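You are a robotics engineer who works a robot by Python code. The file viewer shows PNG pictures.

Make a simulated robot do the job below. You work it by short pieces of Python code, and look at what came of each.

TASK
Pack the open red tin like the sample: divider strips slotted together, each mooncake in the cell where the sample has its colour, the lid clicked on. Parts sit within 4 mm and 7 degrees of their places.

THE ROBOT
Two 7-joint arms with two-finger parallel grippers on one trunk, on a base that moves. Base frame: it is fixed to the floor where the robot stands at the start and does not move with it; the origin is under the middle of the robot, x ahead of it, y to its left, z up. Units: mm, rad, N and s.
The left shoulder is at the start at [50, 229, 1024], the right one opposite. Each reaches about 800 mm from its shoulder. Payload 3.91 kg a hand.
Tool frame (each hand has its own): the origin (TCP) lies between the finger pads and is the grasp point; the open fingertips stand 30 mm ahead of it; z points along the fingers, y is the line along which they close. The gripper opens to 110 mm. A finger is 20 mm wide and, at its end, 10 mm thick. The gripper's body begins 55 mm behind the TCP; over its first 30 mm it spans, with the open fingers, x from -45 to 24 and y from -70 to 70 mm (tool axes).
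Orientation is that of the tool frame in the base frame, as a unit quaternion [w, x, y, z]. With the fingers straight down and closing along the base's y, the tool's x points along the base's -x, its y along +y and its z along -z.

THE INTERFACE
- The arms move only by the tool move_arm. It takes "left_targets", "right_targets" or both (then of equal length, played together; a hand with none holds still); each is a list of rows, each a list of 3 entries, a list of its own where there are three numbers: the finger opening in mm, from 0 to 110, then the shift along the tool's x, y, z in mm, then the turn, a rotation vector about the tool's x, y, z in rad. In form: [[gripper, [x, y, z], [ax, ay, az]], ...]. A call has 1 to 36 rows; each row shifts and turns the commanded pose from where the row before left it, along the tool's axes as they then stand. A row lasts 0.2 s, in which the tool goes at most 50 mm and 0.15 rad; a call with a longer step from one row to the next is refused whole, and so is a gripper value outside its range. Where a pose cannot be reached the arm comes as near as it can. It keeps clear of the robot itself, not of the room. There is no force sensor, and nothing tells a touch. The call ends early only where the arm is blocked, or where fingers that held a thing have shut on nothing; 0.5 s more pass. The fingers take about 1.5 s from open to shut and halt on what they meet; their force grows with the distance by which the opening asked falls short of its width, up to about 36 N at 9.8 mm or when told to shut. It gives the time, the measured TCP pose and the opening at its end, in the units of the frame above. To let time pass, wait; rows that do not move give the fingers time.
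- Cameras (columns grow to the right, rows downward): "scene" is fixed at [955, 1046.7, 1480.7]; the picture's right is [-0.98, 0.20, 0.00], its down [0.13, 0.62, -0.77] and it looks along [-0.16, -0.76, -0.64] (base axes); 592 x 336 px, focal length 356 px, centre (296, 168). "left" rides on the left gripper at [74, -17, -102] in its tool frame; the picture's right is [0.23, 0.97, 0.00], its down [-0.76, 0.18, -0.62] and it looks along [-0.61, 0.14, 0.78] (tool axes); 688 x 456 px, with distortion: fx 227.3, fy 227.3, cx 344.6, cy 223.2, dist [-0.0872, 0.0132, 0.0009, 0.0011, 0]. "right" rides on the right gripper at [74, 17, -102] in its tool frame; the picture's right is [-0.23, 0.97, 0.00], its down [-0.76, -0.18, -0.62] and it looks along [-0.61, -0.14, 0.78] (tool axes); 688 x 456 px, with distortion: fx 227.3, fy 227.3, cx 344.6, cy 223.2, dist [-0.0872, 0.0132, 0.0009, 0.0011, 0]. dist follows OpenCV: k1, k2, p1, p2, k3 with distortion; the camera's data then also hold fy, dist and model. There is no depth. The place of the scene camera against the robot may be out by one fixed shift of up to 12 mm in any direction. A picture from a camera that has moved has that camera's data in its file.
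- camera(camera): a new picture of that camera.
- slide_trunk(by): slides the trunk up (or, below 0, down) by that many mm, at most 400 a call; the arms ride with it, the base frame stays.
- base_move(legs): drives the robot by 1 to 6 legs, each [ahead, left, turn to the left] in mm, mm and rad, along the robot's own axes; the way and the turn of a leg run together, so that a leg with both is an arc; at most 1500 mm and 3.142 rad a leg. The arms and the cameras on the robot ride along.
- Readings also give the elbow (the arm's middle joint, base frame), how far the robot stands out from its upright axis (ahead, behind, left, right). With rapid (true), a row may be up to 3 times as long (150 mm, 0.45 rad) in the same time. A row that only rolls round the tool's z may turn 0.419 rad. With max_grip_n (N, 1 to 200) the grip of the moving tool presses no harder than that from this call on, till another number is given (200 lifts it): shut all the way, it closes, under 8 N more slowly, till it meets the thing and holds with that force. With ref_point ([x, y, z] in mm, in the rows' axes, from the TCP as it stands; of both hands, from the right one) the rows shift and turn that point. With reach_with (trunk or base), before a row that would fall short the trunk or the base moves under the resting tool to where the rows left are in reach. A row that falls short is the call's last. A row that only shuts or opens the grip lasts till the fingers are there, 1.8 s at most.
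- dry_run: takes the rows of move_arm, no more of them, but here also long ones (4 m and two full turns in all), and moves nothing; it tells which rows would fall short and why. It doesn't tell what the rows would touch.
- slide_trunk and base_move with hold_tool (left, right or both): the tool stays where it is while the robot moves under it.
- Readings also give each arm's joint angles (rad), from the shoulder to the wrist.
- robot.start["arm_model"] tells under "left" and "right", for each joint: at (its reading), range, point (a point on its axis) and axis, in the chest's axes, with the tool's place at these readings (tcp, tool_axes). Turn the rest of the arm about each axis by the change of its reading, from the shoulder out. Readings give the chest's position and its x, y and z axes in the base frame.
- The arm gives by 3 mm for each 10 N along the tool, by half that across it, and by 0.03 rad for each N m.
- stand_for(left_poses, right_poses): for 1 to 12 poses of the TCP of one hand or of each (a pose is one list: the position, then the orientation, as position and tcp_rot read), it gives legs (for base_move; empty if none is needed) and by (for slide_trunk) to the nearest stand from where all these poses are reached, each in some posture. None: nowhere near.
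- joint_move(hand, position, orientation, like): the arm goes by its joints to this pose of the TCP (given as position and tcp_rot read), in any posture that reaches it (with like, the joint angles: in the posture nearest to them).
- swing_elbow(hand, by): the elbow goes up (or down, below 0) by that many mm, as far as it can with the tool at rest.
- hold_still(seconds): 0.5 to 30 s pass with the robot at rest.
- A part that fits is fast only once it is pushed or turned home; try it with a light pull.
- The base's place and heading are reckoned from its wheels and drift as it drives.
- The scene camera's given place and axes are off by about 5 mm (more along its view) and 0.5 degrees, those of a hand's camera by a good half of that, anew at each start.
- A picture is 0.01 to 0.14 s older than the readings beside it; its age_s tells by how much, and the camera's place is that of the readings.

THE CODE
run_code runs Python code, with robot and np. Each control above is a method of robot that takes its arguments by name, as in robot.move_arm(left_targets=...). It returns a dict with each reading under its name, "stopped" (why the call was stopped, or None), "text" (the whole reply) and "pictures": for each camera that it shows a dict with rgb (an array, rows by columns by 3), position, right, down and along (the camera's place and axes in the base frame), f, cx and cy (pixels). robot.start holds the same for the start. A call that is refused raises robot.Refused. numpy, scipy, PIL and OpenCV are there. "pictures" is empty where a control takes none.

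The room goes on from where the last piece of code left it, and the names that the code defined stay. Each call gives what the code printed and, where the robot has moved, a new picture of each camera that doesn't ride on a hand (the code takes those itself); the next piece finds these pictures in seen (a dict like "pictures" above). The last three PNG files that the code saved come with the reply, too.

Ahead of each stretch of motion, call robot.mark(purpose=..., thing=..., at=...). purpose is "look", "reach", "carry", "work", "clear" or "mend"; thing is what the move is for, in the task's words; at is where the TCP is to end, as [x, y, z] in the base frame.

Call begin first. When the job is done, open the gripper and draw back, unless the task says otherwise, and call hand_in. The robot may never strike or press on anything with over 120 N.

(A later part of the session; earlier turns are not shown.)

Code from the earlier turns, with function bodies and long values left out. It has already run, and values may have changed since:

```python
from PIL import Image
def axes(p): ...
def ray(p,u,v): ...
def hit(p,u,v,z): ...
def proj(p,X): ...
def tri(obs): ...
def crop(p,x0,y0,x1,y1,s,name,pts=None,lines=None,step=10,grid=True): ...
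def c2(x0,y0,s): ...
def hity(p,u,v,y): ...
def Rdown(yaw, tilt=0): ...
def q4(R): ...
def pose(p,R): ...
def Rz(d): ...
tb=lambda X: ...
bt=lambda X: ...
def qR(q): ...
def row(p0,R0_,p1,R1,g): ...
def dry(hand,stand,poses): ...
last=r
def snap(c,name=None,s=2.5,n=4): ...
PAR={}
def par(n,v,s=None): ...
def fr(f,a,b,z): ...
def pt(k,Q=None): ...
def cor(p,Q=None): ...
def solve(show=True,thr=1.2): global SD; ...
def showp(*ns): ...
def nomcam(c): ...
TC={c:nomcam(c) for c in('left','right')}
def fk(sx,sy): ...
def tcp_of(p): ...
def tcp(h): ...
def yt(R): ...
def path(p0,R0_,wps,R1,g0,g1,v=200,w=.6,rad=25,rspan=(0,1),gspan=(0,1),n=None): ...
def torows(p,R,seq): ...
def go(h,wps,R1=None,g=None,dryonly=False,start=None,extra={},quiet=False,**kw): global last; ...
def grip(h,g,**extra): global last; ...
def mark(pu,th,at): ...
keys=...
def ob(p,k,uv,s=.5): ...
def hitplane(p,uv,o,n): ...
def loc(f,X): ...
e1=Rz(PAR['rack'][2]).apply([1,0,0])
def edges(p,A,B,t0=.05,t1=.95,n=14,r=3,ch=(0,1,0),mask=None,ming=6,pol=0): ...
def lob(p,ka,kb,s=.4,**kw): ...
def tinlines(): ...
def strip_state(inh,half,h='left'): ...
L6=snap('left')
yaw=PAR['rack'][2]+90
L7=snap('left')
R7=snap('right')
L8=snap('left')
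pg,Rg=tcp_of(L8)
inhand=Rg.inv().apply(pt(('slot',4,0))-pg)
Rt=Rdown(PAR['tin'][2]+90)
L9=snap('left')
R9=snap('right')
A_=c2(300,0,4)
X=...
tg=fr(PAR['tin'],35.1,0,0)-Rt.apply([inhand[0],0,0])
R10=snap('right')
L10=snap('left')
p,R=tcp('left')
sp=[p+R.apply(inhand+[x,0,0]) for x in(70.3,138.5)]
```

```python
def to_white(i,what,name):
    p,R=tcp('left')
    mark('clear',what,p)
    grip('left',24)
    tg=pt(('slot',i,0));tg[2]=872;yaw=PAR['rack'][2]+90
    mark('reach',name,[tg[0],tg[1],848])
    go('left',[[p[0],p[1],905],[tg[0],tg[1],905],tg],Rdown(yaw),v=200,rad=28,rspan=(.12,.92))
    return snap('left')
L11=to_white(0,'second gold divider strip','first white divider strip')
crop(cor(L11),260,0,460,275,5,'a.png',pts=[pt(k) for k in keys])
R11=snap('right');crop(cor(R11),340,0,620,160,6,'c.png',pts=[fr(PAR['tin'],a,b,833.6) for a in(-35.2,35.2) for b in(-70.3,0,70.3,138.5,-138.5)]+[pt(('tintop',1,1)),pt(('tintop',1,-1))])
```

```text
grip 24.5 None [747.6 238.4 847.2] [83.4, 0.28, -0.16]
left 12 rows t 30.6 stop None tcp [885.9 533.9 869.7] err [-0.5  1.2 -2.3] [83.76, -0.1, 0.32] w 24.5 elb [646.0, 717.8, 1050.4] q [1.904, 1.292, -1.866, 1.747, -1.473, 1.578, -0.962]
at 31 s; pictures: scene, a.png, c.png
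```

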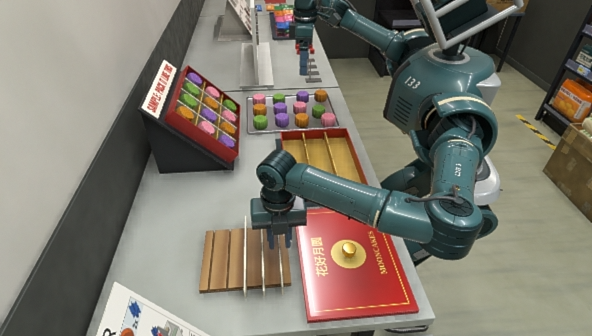

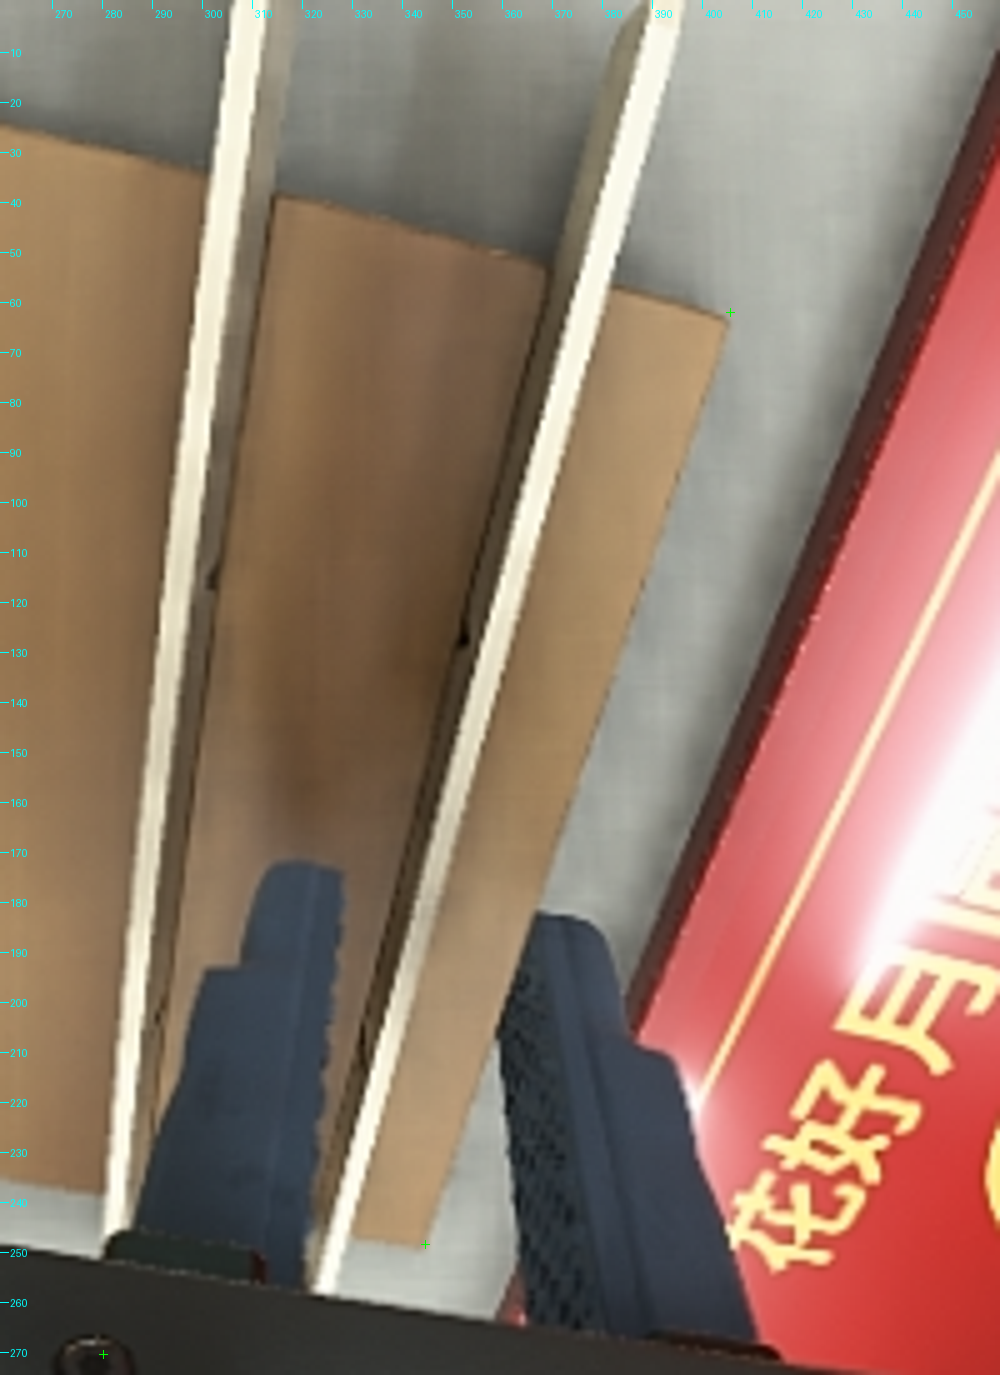

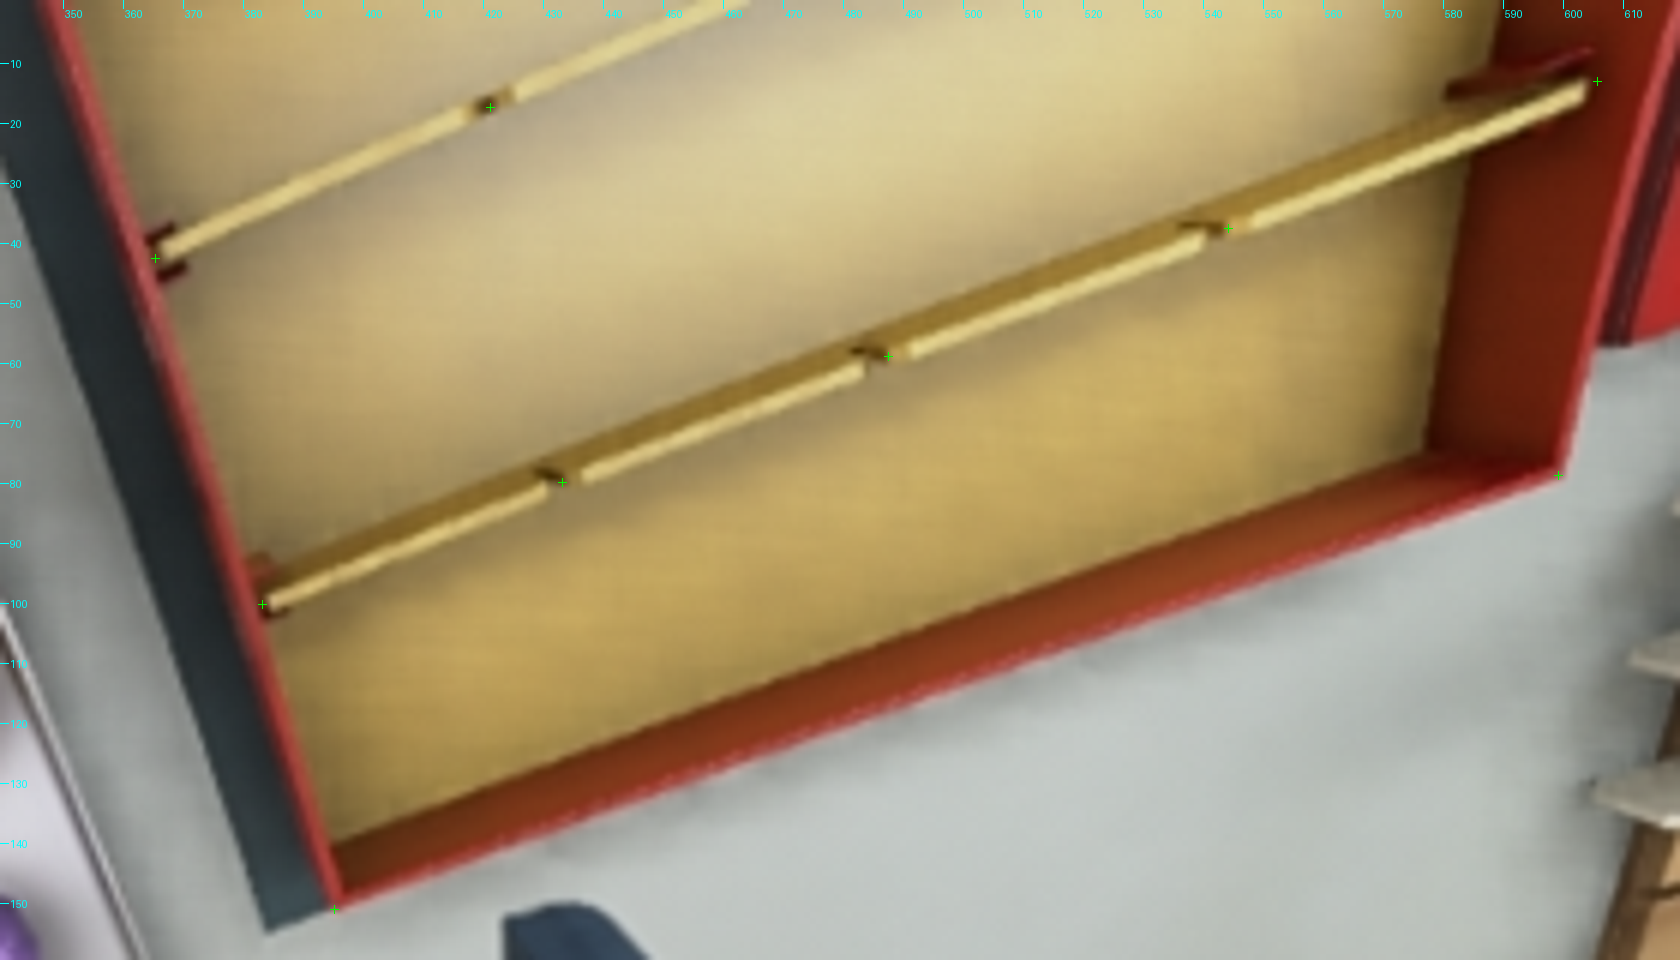

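```python
A_=c2(260,0,5)
ob(L11,('rack',-1,-1),A_(729,316));ob(L11,('rack',-1,1),A_(423,1248))
for v,i,s in[((463,640),0,1.5),((213,578),1,-1.5)]: print(loc(PAR['rack'],hit(cor(L11),*A_(*v),816)))
print(PAR['so0'],PAR['so1'],PAR['so2'])
def carry_white(i,b,name,off=0):
    global inhand,Rt,tg
    tg=pt(('slot',i,0));tg[2]=847
    go('left',[tg],Rdown(PAR['rack'][2]+90),v=80)
    grip('left',0)
    pg,Rg=tcp('left');inhand=Rg.inv().apply(pt(('slot',i,0))-pg);print(inhand);inhand[1]=0;inhand[0]-=off
    assert 1<last['left_width']<4
    Rt=Rdown(PAR['tin'][2]+180)
    tg=fr(PAR['tin'],0,b,0)-Rt.apply([inhand[0],0,0]);tg[2]=875+inhand[2]
    mark('carry',name,[tg[0],tg[1],847])
    go('left',[[pg[0],pg[1],912],[tg[0],tg[1],912],tg],Rt,v=180,rad=30,w=.62,rspan=(.15,.95),n=19)
    strip_state(inhand,103.5)
def show_white():
    Lw=snap('left');p,R=tcp('left')
    sp=[p+R.apply(inhand+[x,-1.5,z]) for x,z in((35.2,14),(35.2,27),(100.5,27),(60,0))]+[fr(PAR['tin'],a,b,833.6) for a in(-35.2,35.2) for b in(-70.3,0,70.3)]
    crop(cor(Lw),60,0,660,290,2.8,'a.png',pts=sp,lines=tinlines(),step=20)
    crop(cor(Lw),310,0,420,210,6,'b.png',pts=sp)
    return Lw
carry_white(0,70.3,'first white divider strip')
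L12=show_white()
```

```text
[-74.2 -34.8 816. ]
[-40.3 -35.4 816. ]
[-0.1 -0.4] [ 0.  -0.1] [0.1 0.2]
left 3 rows t 31.4 stop None tcp [886.5 531.8 847.7] err [ 0.1 -0.8  0.7] [83.7, 0.15, -0.2] w 24.5 elb [647.1, 714.9, 1049.9] q [1.861, 1.29, -1.88, 1.754, -1.503, 1.527, -0.956]
grip 2.2 None [886.5 531.9 847.7] [83.71, 0.16, -0.2]
[-0.7  0.2 15.3]
left 19 rows t 36.5 stop None tcp [721.4 314.2 890.7] err [-1.   1.2  0.3] [173.33, 0.01, -0.05] w 2.2 elb [727.1, 611.4, 1118.3] q [2.035, 0.822, -1.864, 2.264, -1.293, 1.419, 1.532]
ends [array([-104.6,   71.7,  848.4]), array([102.4,  71. , 848.2])]
at 36 s; pictures: scene, a.png, b.png
```

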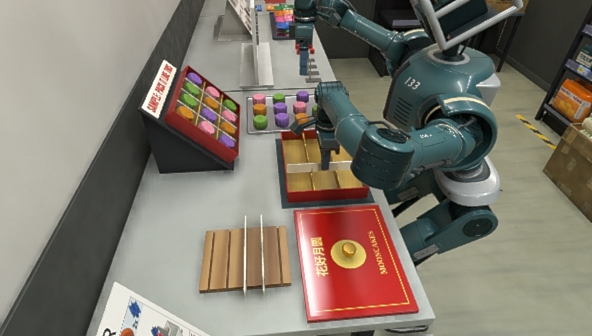

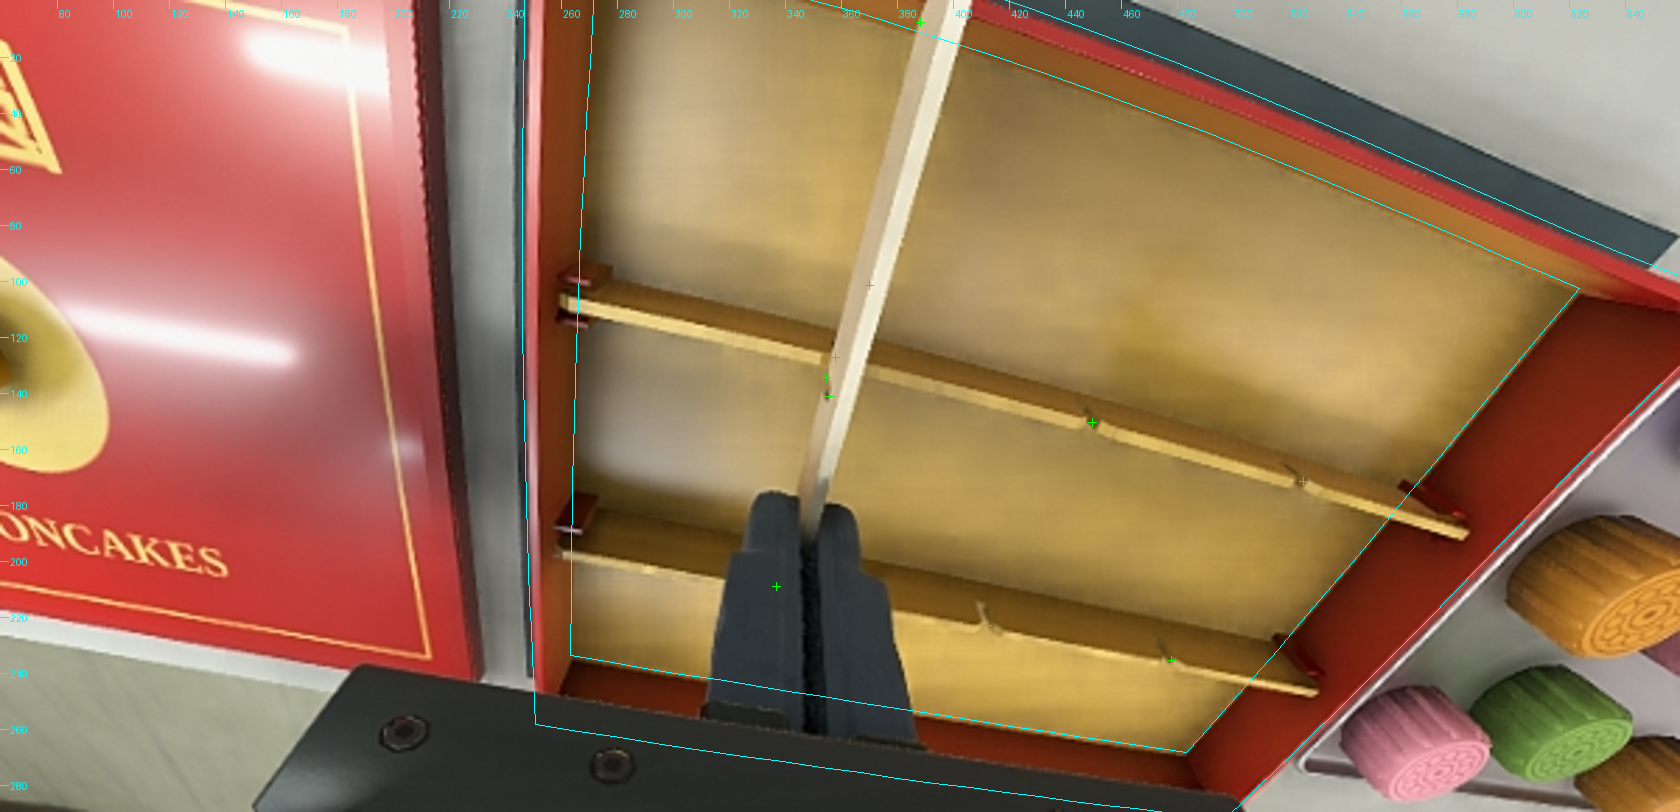

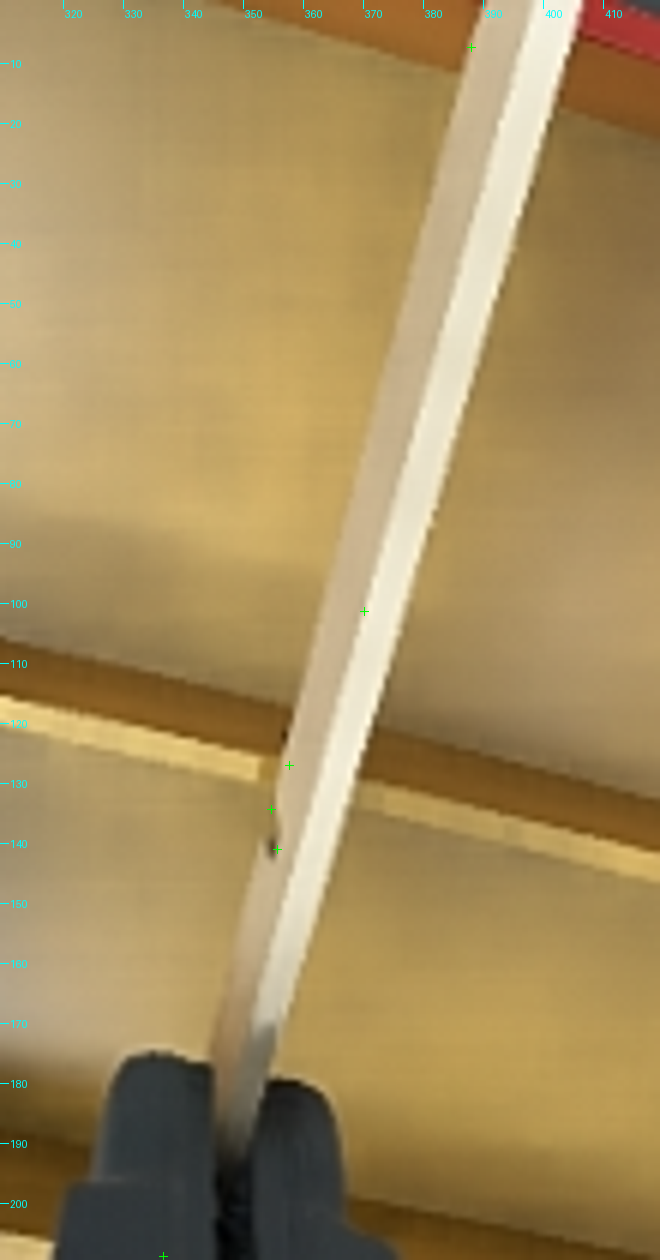

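```python
nm=lambda u: not(335<u[0]<425) and not (305<u[0]<395 and u[1]>170)
lob(L12,('tintop',1,-1),('tintop',1,1),ch=(1,0,0),mask=nm,r=2.5);lob(L12,('tinfloor',1,-1),('tinfloor',1,1),mask=nm,ming=3);lob(L12,('tinfloor',-1,-1),('tinfloor',-1,1),mask=nm)
lob(L12,('tintop',-1,1),('tintop',1,1),ch=(1,0,0),r=2);lob(L12,('tintop',-1,-1),('tintop',1,-1),r=2);lob(L12,('tinfloor',-1,-1),('tinfloor',1,-1),r=2)
solve(thr=1.5);showp('m_left','m_right','cz','tin','tind','rack','rackd')
def insert_white(b,name,press=1.5):
    global tg
    Rt=Rdown(PAR['tin'][2]+180)
    tg=fr(PAR['tin'],0,b,0)-Rt.apply([inhand[0],0,0])
    strip_state(inhand,103.5)
    go('left',[[tg[0],tg[1],871+inhand[2]],[tg[0],tg[1],833.6-press+inhand[2]]],Rt,v=35,rad=3,rspan=(0,.2));strip_state(inhand,103.5)
insert_white(70.3,'first white divider strip')
L13=show_white()
```

```text
22 ('tintop', 1, -1) ('tintop', 1, 1) [-1.  -1.4 -2.1 -2.3 -2.3]
22 ('tinfloor', 1, -1) ('tinfloor', 1, 1) [-1.5 -1.4 -1.5 -1.5 -1.6 -1.7 -1.6 -1.5 -1.8]
22 ('tinfloor', -1, -1) ('tinfloor', -1, 1) [-1.2 -1.2 -1.3 -1.1 -1.1 -1.1]
22 ('tintop', -1, 1) ('tintop', 1, 1) [0.7 0.7 0.8 1.1 0.9 1.2 1.  1.2 1.3 1.4 1.4 1.8]
22 ('tintop', -1, -1) ('tintop', 1, -1) [-0.3 -0.4 -0.5 -0.5 -0.5 -0.4 -0.3]
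22 ('tinfloor', -1, -1) ('tinfloor', 1, -1) [0.3 0.4 0.5 0.5 0.6 0.7 0.7 0.9 0.9 0.9 1. ]
cost 125.5 560
L0 ('cake', 'p3') [-1.8 -0.7]
m_left [-1.32, -0.93, -3.8, 0.04, -0.35, -0.19] +- [0.2, 0.38, 0.55, 0.05, 0.05, 0.05]
m_right [4.0, 2.01, -0.27, 0.44, 0.03, -0.19] +- [0.22, 0.4, 0.67, 0.08, 0.05, 0.06]
cz [836.74] +- [0.81]
tin [713.73, 243.0, -6.48] +- [0.11, 0.15, 0.06]
tind [107.45, 142.81, 841.7, 808.38, 3.71] +- [0.18, 0.16, 0.68, 0.69, 0.19]
rack [962.66, 524.41, -6.43] +- [0.18, 0.32, 0.07]
rackd [38.31, 832.92, 103.76, 138.52, 70.51, 813.25, 96.0, 79.52] +- [0.2, 0.76, 0.46, 0.69, 0.25, 0.81, 0.17, 0.27]
ends [array([-104.6,   72. ,  848.4]), array([102.4,  71.3, 848.2])]
left 9 rows t 38.6 stop None tcp [722.7 312.5 849. ] err [ 0.4 -0.3  1.5] [173.27, 0.01, -0.98] w 2.2 elb [735.6, 607.0, 1098.0] q [1.943, 0.805, -1.918, 2.264, -1.4, 1.354, 1.552]
ends [array([-103.8,   70.5,  808.4]), array([103.2,  69.7, 804.9])]
at 39 s; pictures: scene, a.png, b.png
```

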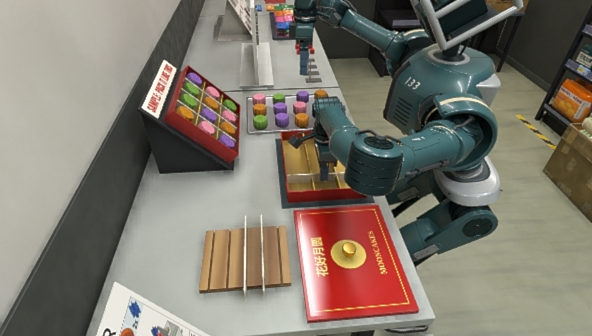

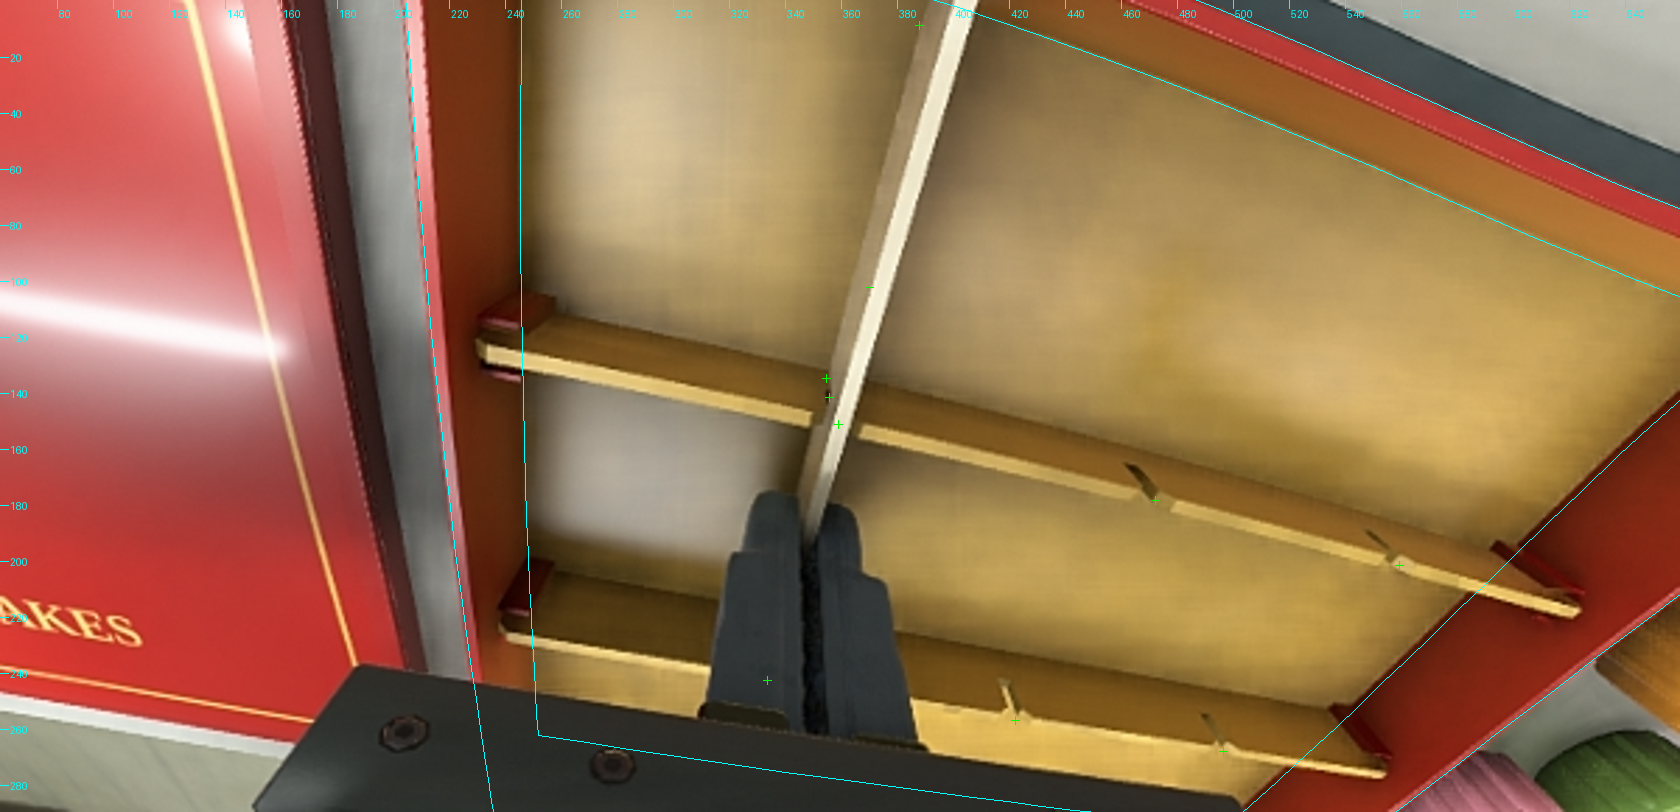

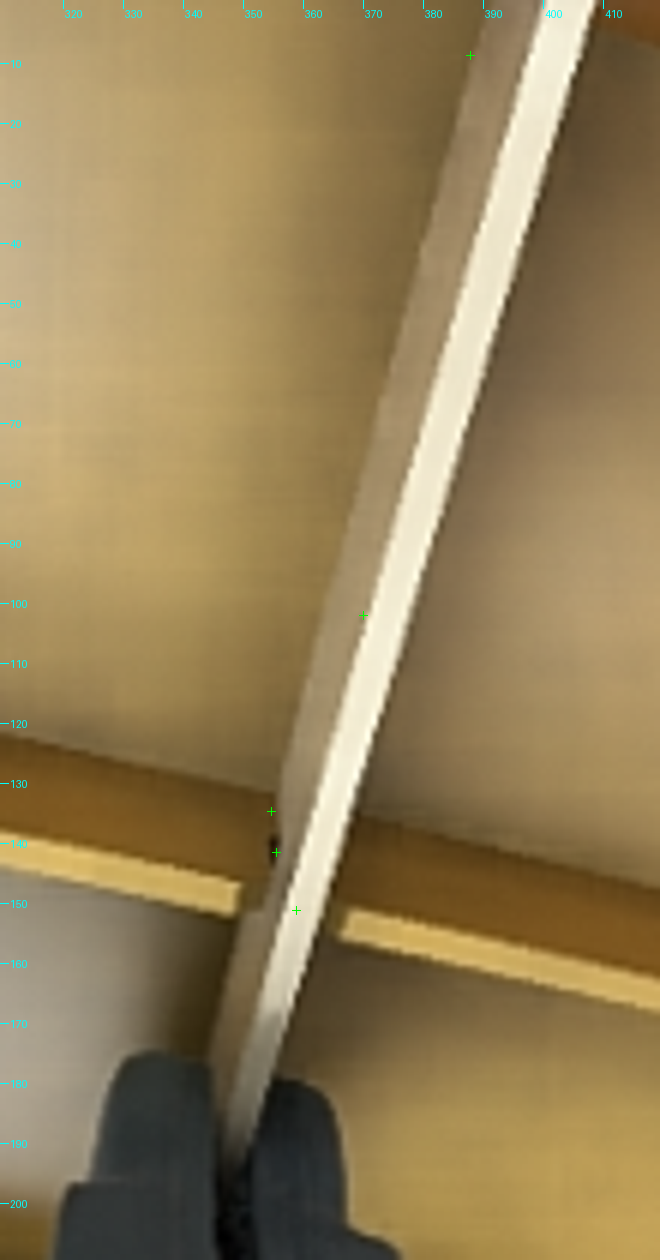

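```python
L14=to_white(1,'first white divider strip','second white divider strip')
wk=[pt(('slot',i,j))*[1,1,0]+[0,0,816.6]+1.5*e1 for i in(1,) for j in(-.5,.5)]
crop(cor(L14),260,0,460,275,4,'a.png',pts=[pt(k) for k in keys]+wk)
def gridpts(z=834): return [fr(PAR['tin'],a,b,z) for a in(-35.2,35.2) for b in(-70.3,0,70.3,135.5,-135.5)]+[fr(PAR['tin'],a,b,z) for a in(-100.5,100.5) for b in(-70.3,0,70.3)]+[pt(('tintop',1,1)),pt(('tintop',1,-1))]
R14=snap('right');crop(cor(R14),440,0,620,120,8,'c.png',pts=gridpts())
S14=snap('scene');crop(cor(S14),270,120,380,210,10,'b.png',pts=gridpts())
```

```text
grip 24.3 None [721.9 313.6 847.8] [173.26, 0.01, -0.11]
left 19 rows t 43.5 stop None tcp [925.1 527.7 872.2] err [ 0.5 -0.6  0.2] [84.14, 0.0, 0.0] w 24.3 elb [673.8, 693.5, 1057.2] q [1.866, 1.178, -1.848, 1.571, -1.457, 1.569, -1.023]
at 44 s; pictures: scene, a.png, c.png, b.png
```

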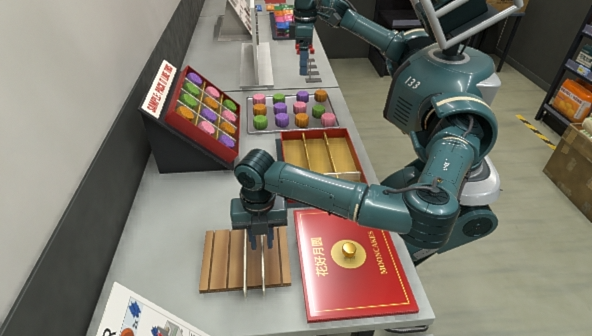

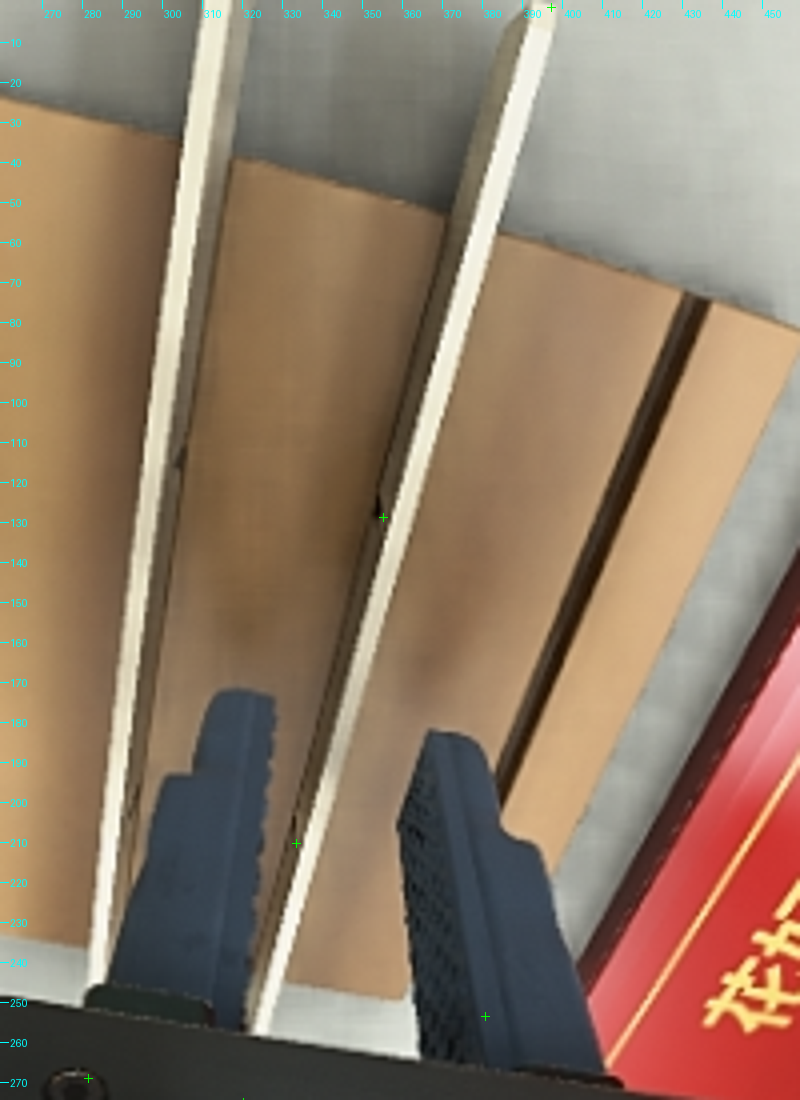

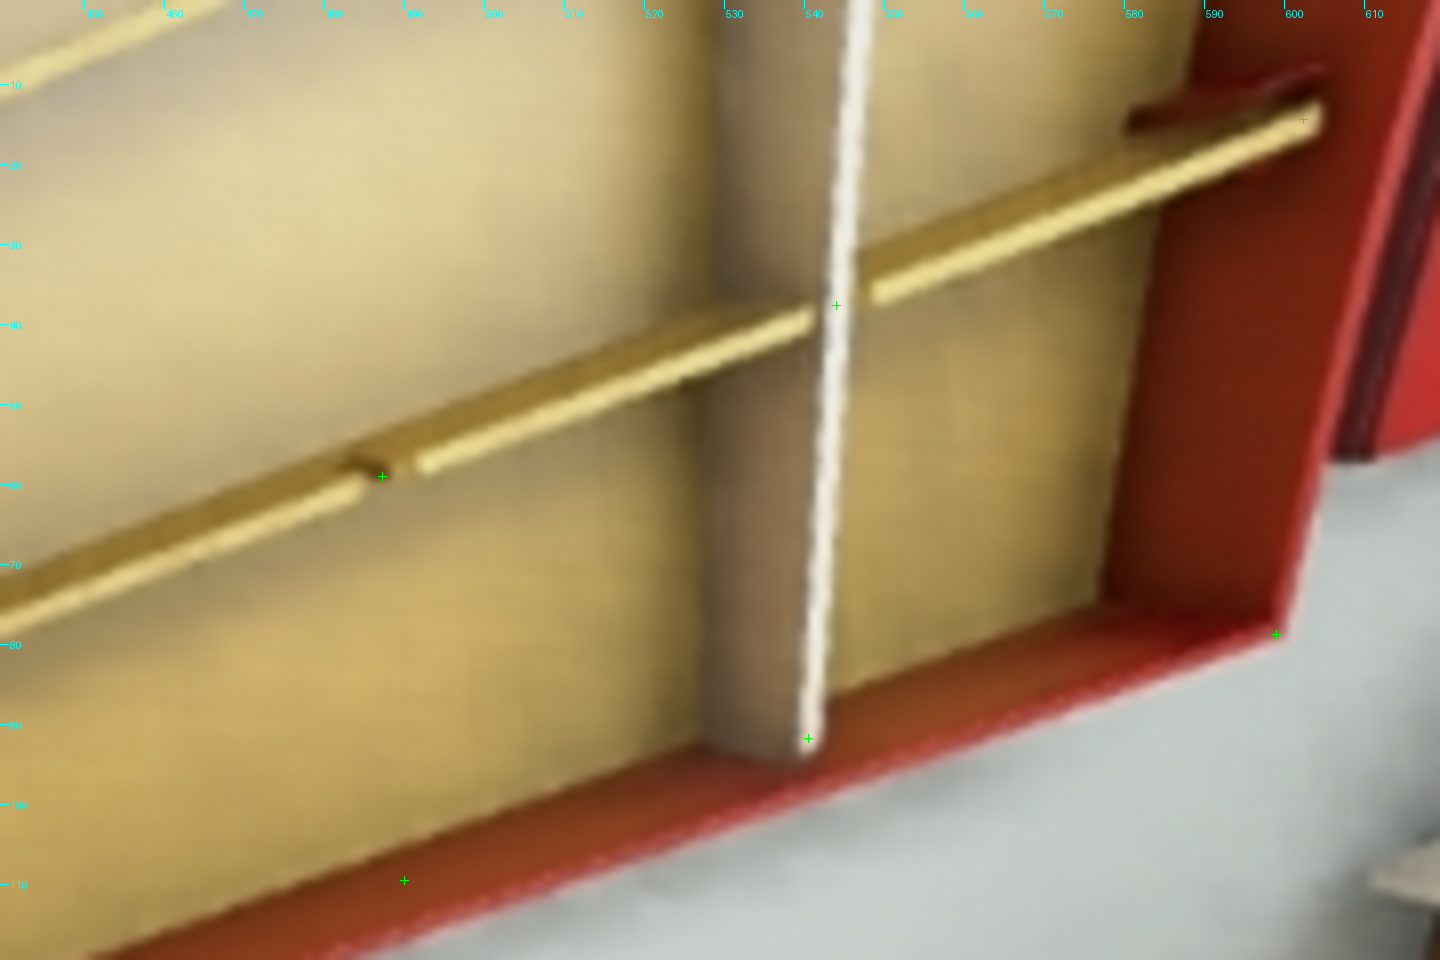

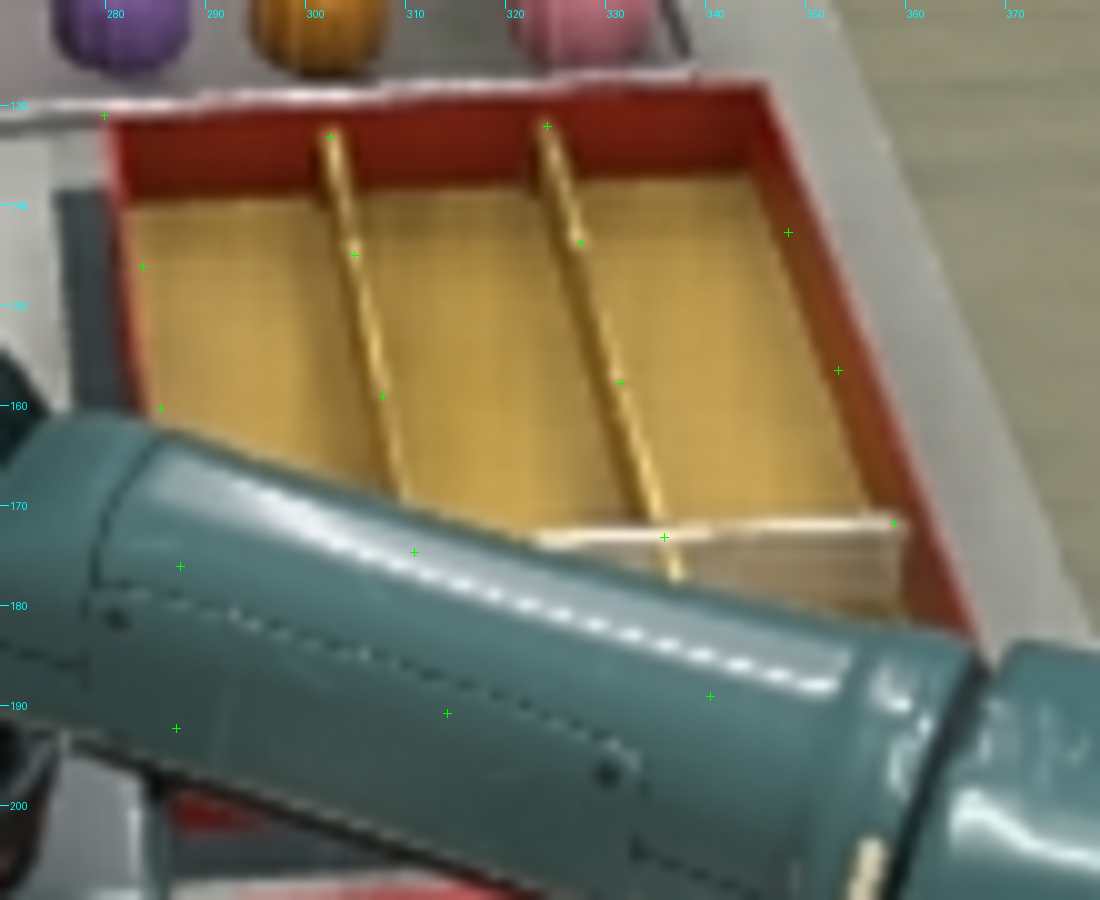

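```python
print(loc(PAR['rack'],hit(cor(L14),*c2(260,0,4)(379,507),816.6)),loc(PAR['rack'],hit(cor(L11),*c2(260,0,5)(463,640),816.6)),PAR['so0'],PAR['so1'],PAR['so2'])
carry_white(1,0.2,'second white divider strip')
L15=show_white()
```

```text
[-35.7 -37.2 816.6] [-74.2 -35.2 816.6] [-0.1 -0.6] [-0.  -0.4] [ 0.  -0.1]
left 3 rows t 44.4 stop None tcp [925.2 529.5 846. ] err [ 0.7  1.1 -1. ] [83.05, 0.0, -0.08] w 24.3 elb [675.5, 692.8, 1053.9] q [1.815, 1.183, -1.861, 1.578, -1.48, 1.51, -1.037]
grip 1.9 None [925.2 529.5 846. ] [83.08, 0.02, -0.08]
[ 1.3  0.5 13.1]
left 19 rows t 49.4 stop None tcp [712.  241.4 888.7] err [-0.5 -1.9  0.6] [173.52, -0.17, -0.13] w 1.9 elb [750.5, 538.0, 1139.3] q [2.021, 0.55, -1.848, 2.131, -1.258, 1.344, 1.653]
ends [array([-103.8,   -1.9,  848.9]), array([103.2,  -1.9, 848.4])]
at 49 s; pictures: scene, a.png, b.png
```

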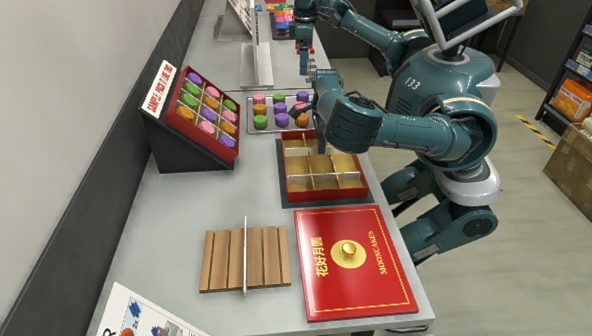

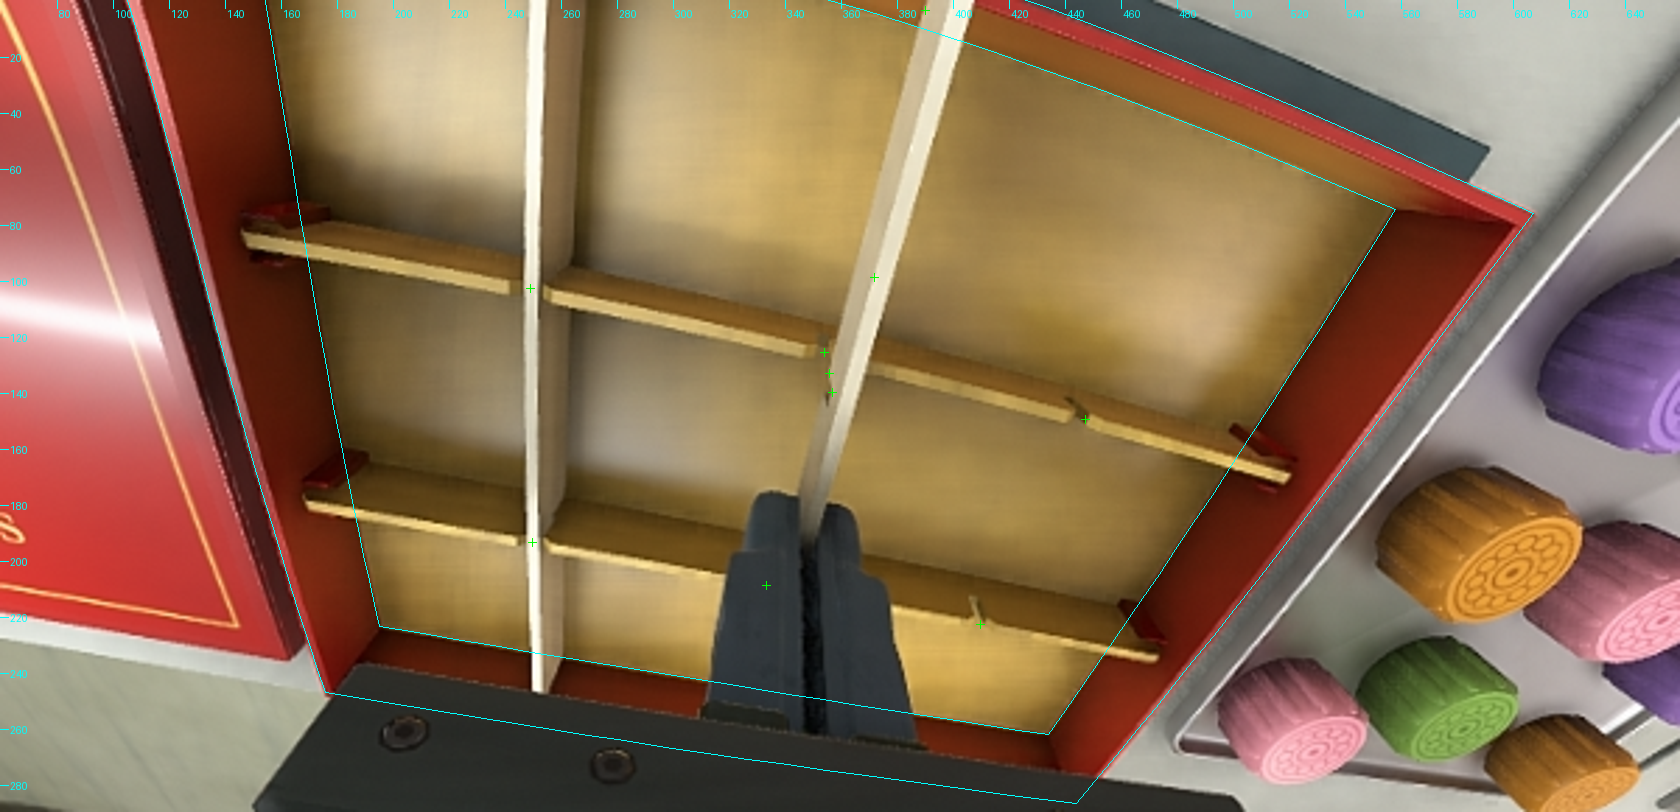

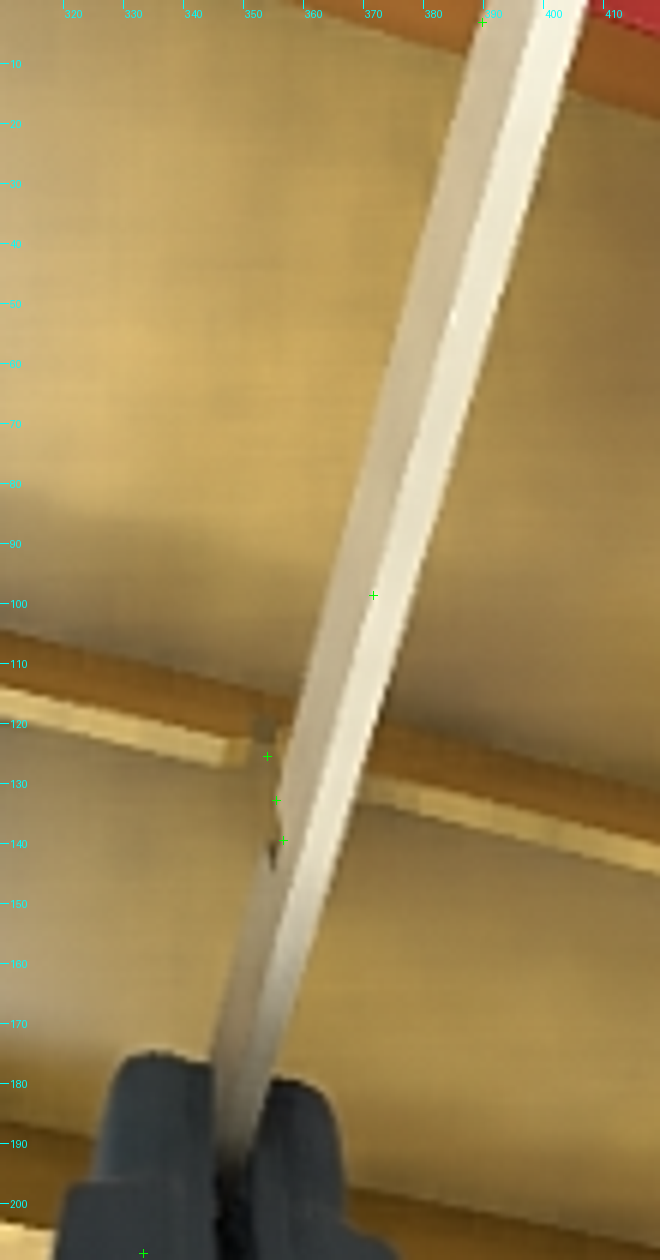

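```python
def outline(inh,y=-1.5):
    o=[(20,27),(30.2,27),(33.2,24),(33.2,13),(37.2,13),(37.2,24),(40.2,27),(100.5,27),(103.5,24)]
    Pp=[np.array(inh)+[x,y,z] for x,z in o];return list(zip(Pp[:-1],Pp[1:]))
ims=[]
for Lx,inh in((L12,[-0.7,0,15.3]),(L15,inhand)):
    q=cor(TC['left']);q['rgb']=Lx['rgb']
    for ln in(None,outline(inh)):
        crop(q,345,118,369,156,16,'t.png',lines=ln,step=5);ims.append(np.array(Image.open('t.png')))
Image.fromarray(np.hstack(ims)).save('a.png')
R15=snap('right');p,R=tcp('left')
crop(cor(R15),470,70,550,140,12,'b.png',pts=[p+R.apply(inhand+[x,0,z]) for x,z in((100.5,0),(103.5,3),(103.5,24),(100.5,27))]+gridpts())
crop(cor(L14),375,0,410,30,20,'c.png',pts=[pt(('slot',1,0))+Rz(PAR['rack'][2]).apply([1.5,-x,-z]) for x,z in((100.5,0),(103.5,3),(103.5,24),(100.5,27))])
```

```text
at 49 s; pictures: a.png, b.png, c.png
```

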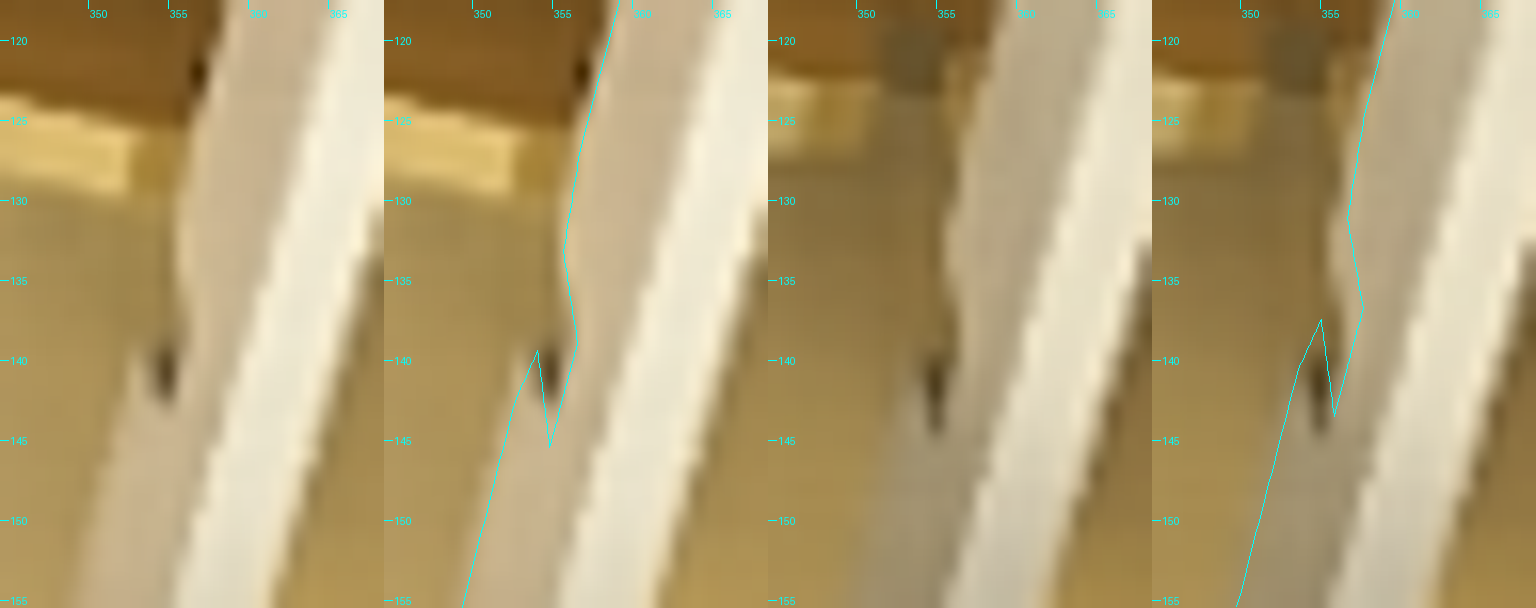

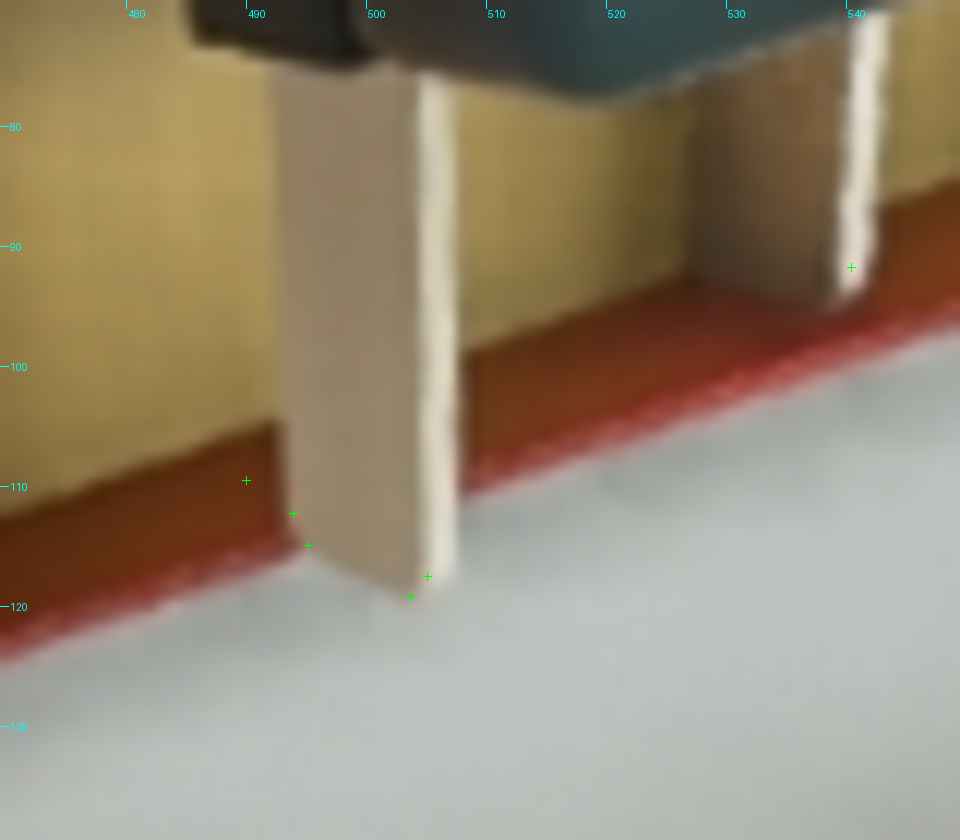

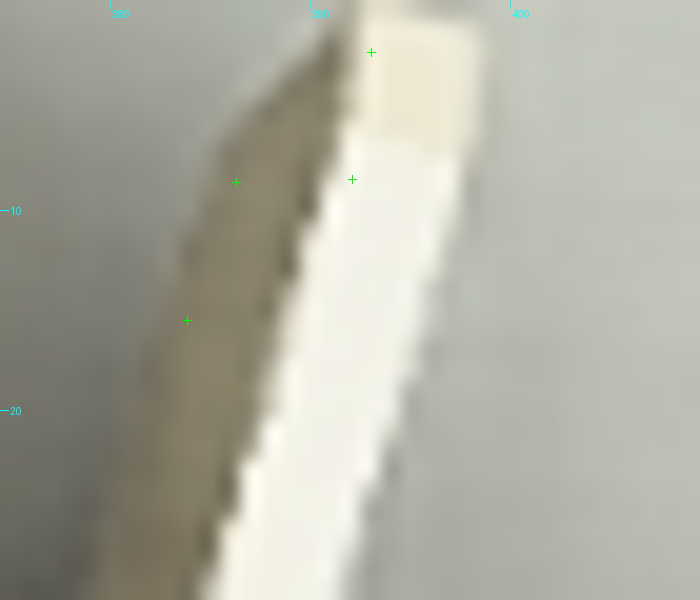

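```python
inhand[0]-=.3
insert_white(0,'second white divider strip',press=1.0)
L16=show_white()
```

```text
ends [array([-104.1,   -1.9,  848.9]), array([102.9,  -1.9, 848.4])]
left 9 rows t 51.5 stop None tcp [712.8 244.9 847.3] err [0.1 1.7 1.6] [173.51, -0.19, -0.04] w 1.9 elb [756.8, 528.7, 1116.7] q [1.944, 0.543, -1.913, 2.149, -1.374, 1.279, 1.684]
ends [array([-103.6,    1.6,  807.3]), array([103.4,   1.6, 807.2])]
at 52 s; pictures: scene, a.png, b.png
```

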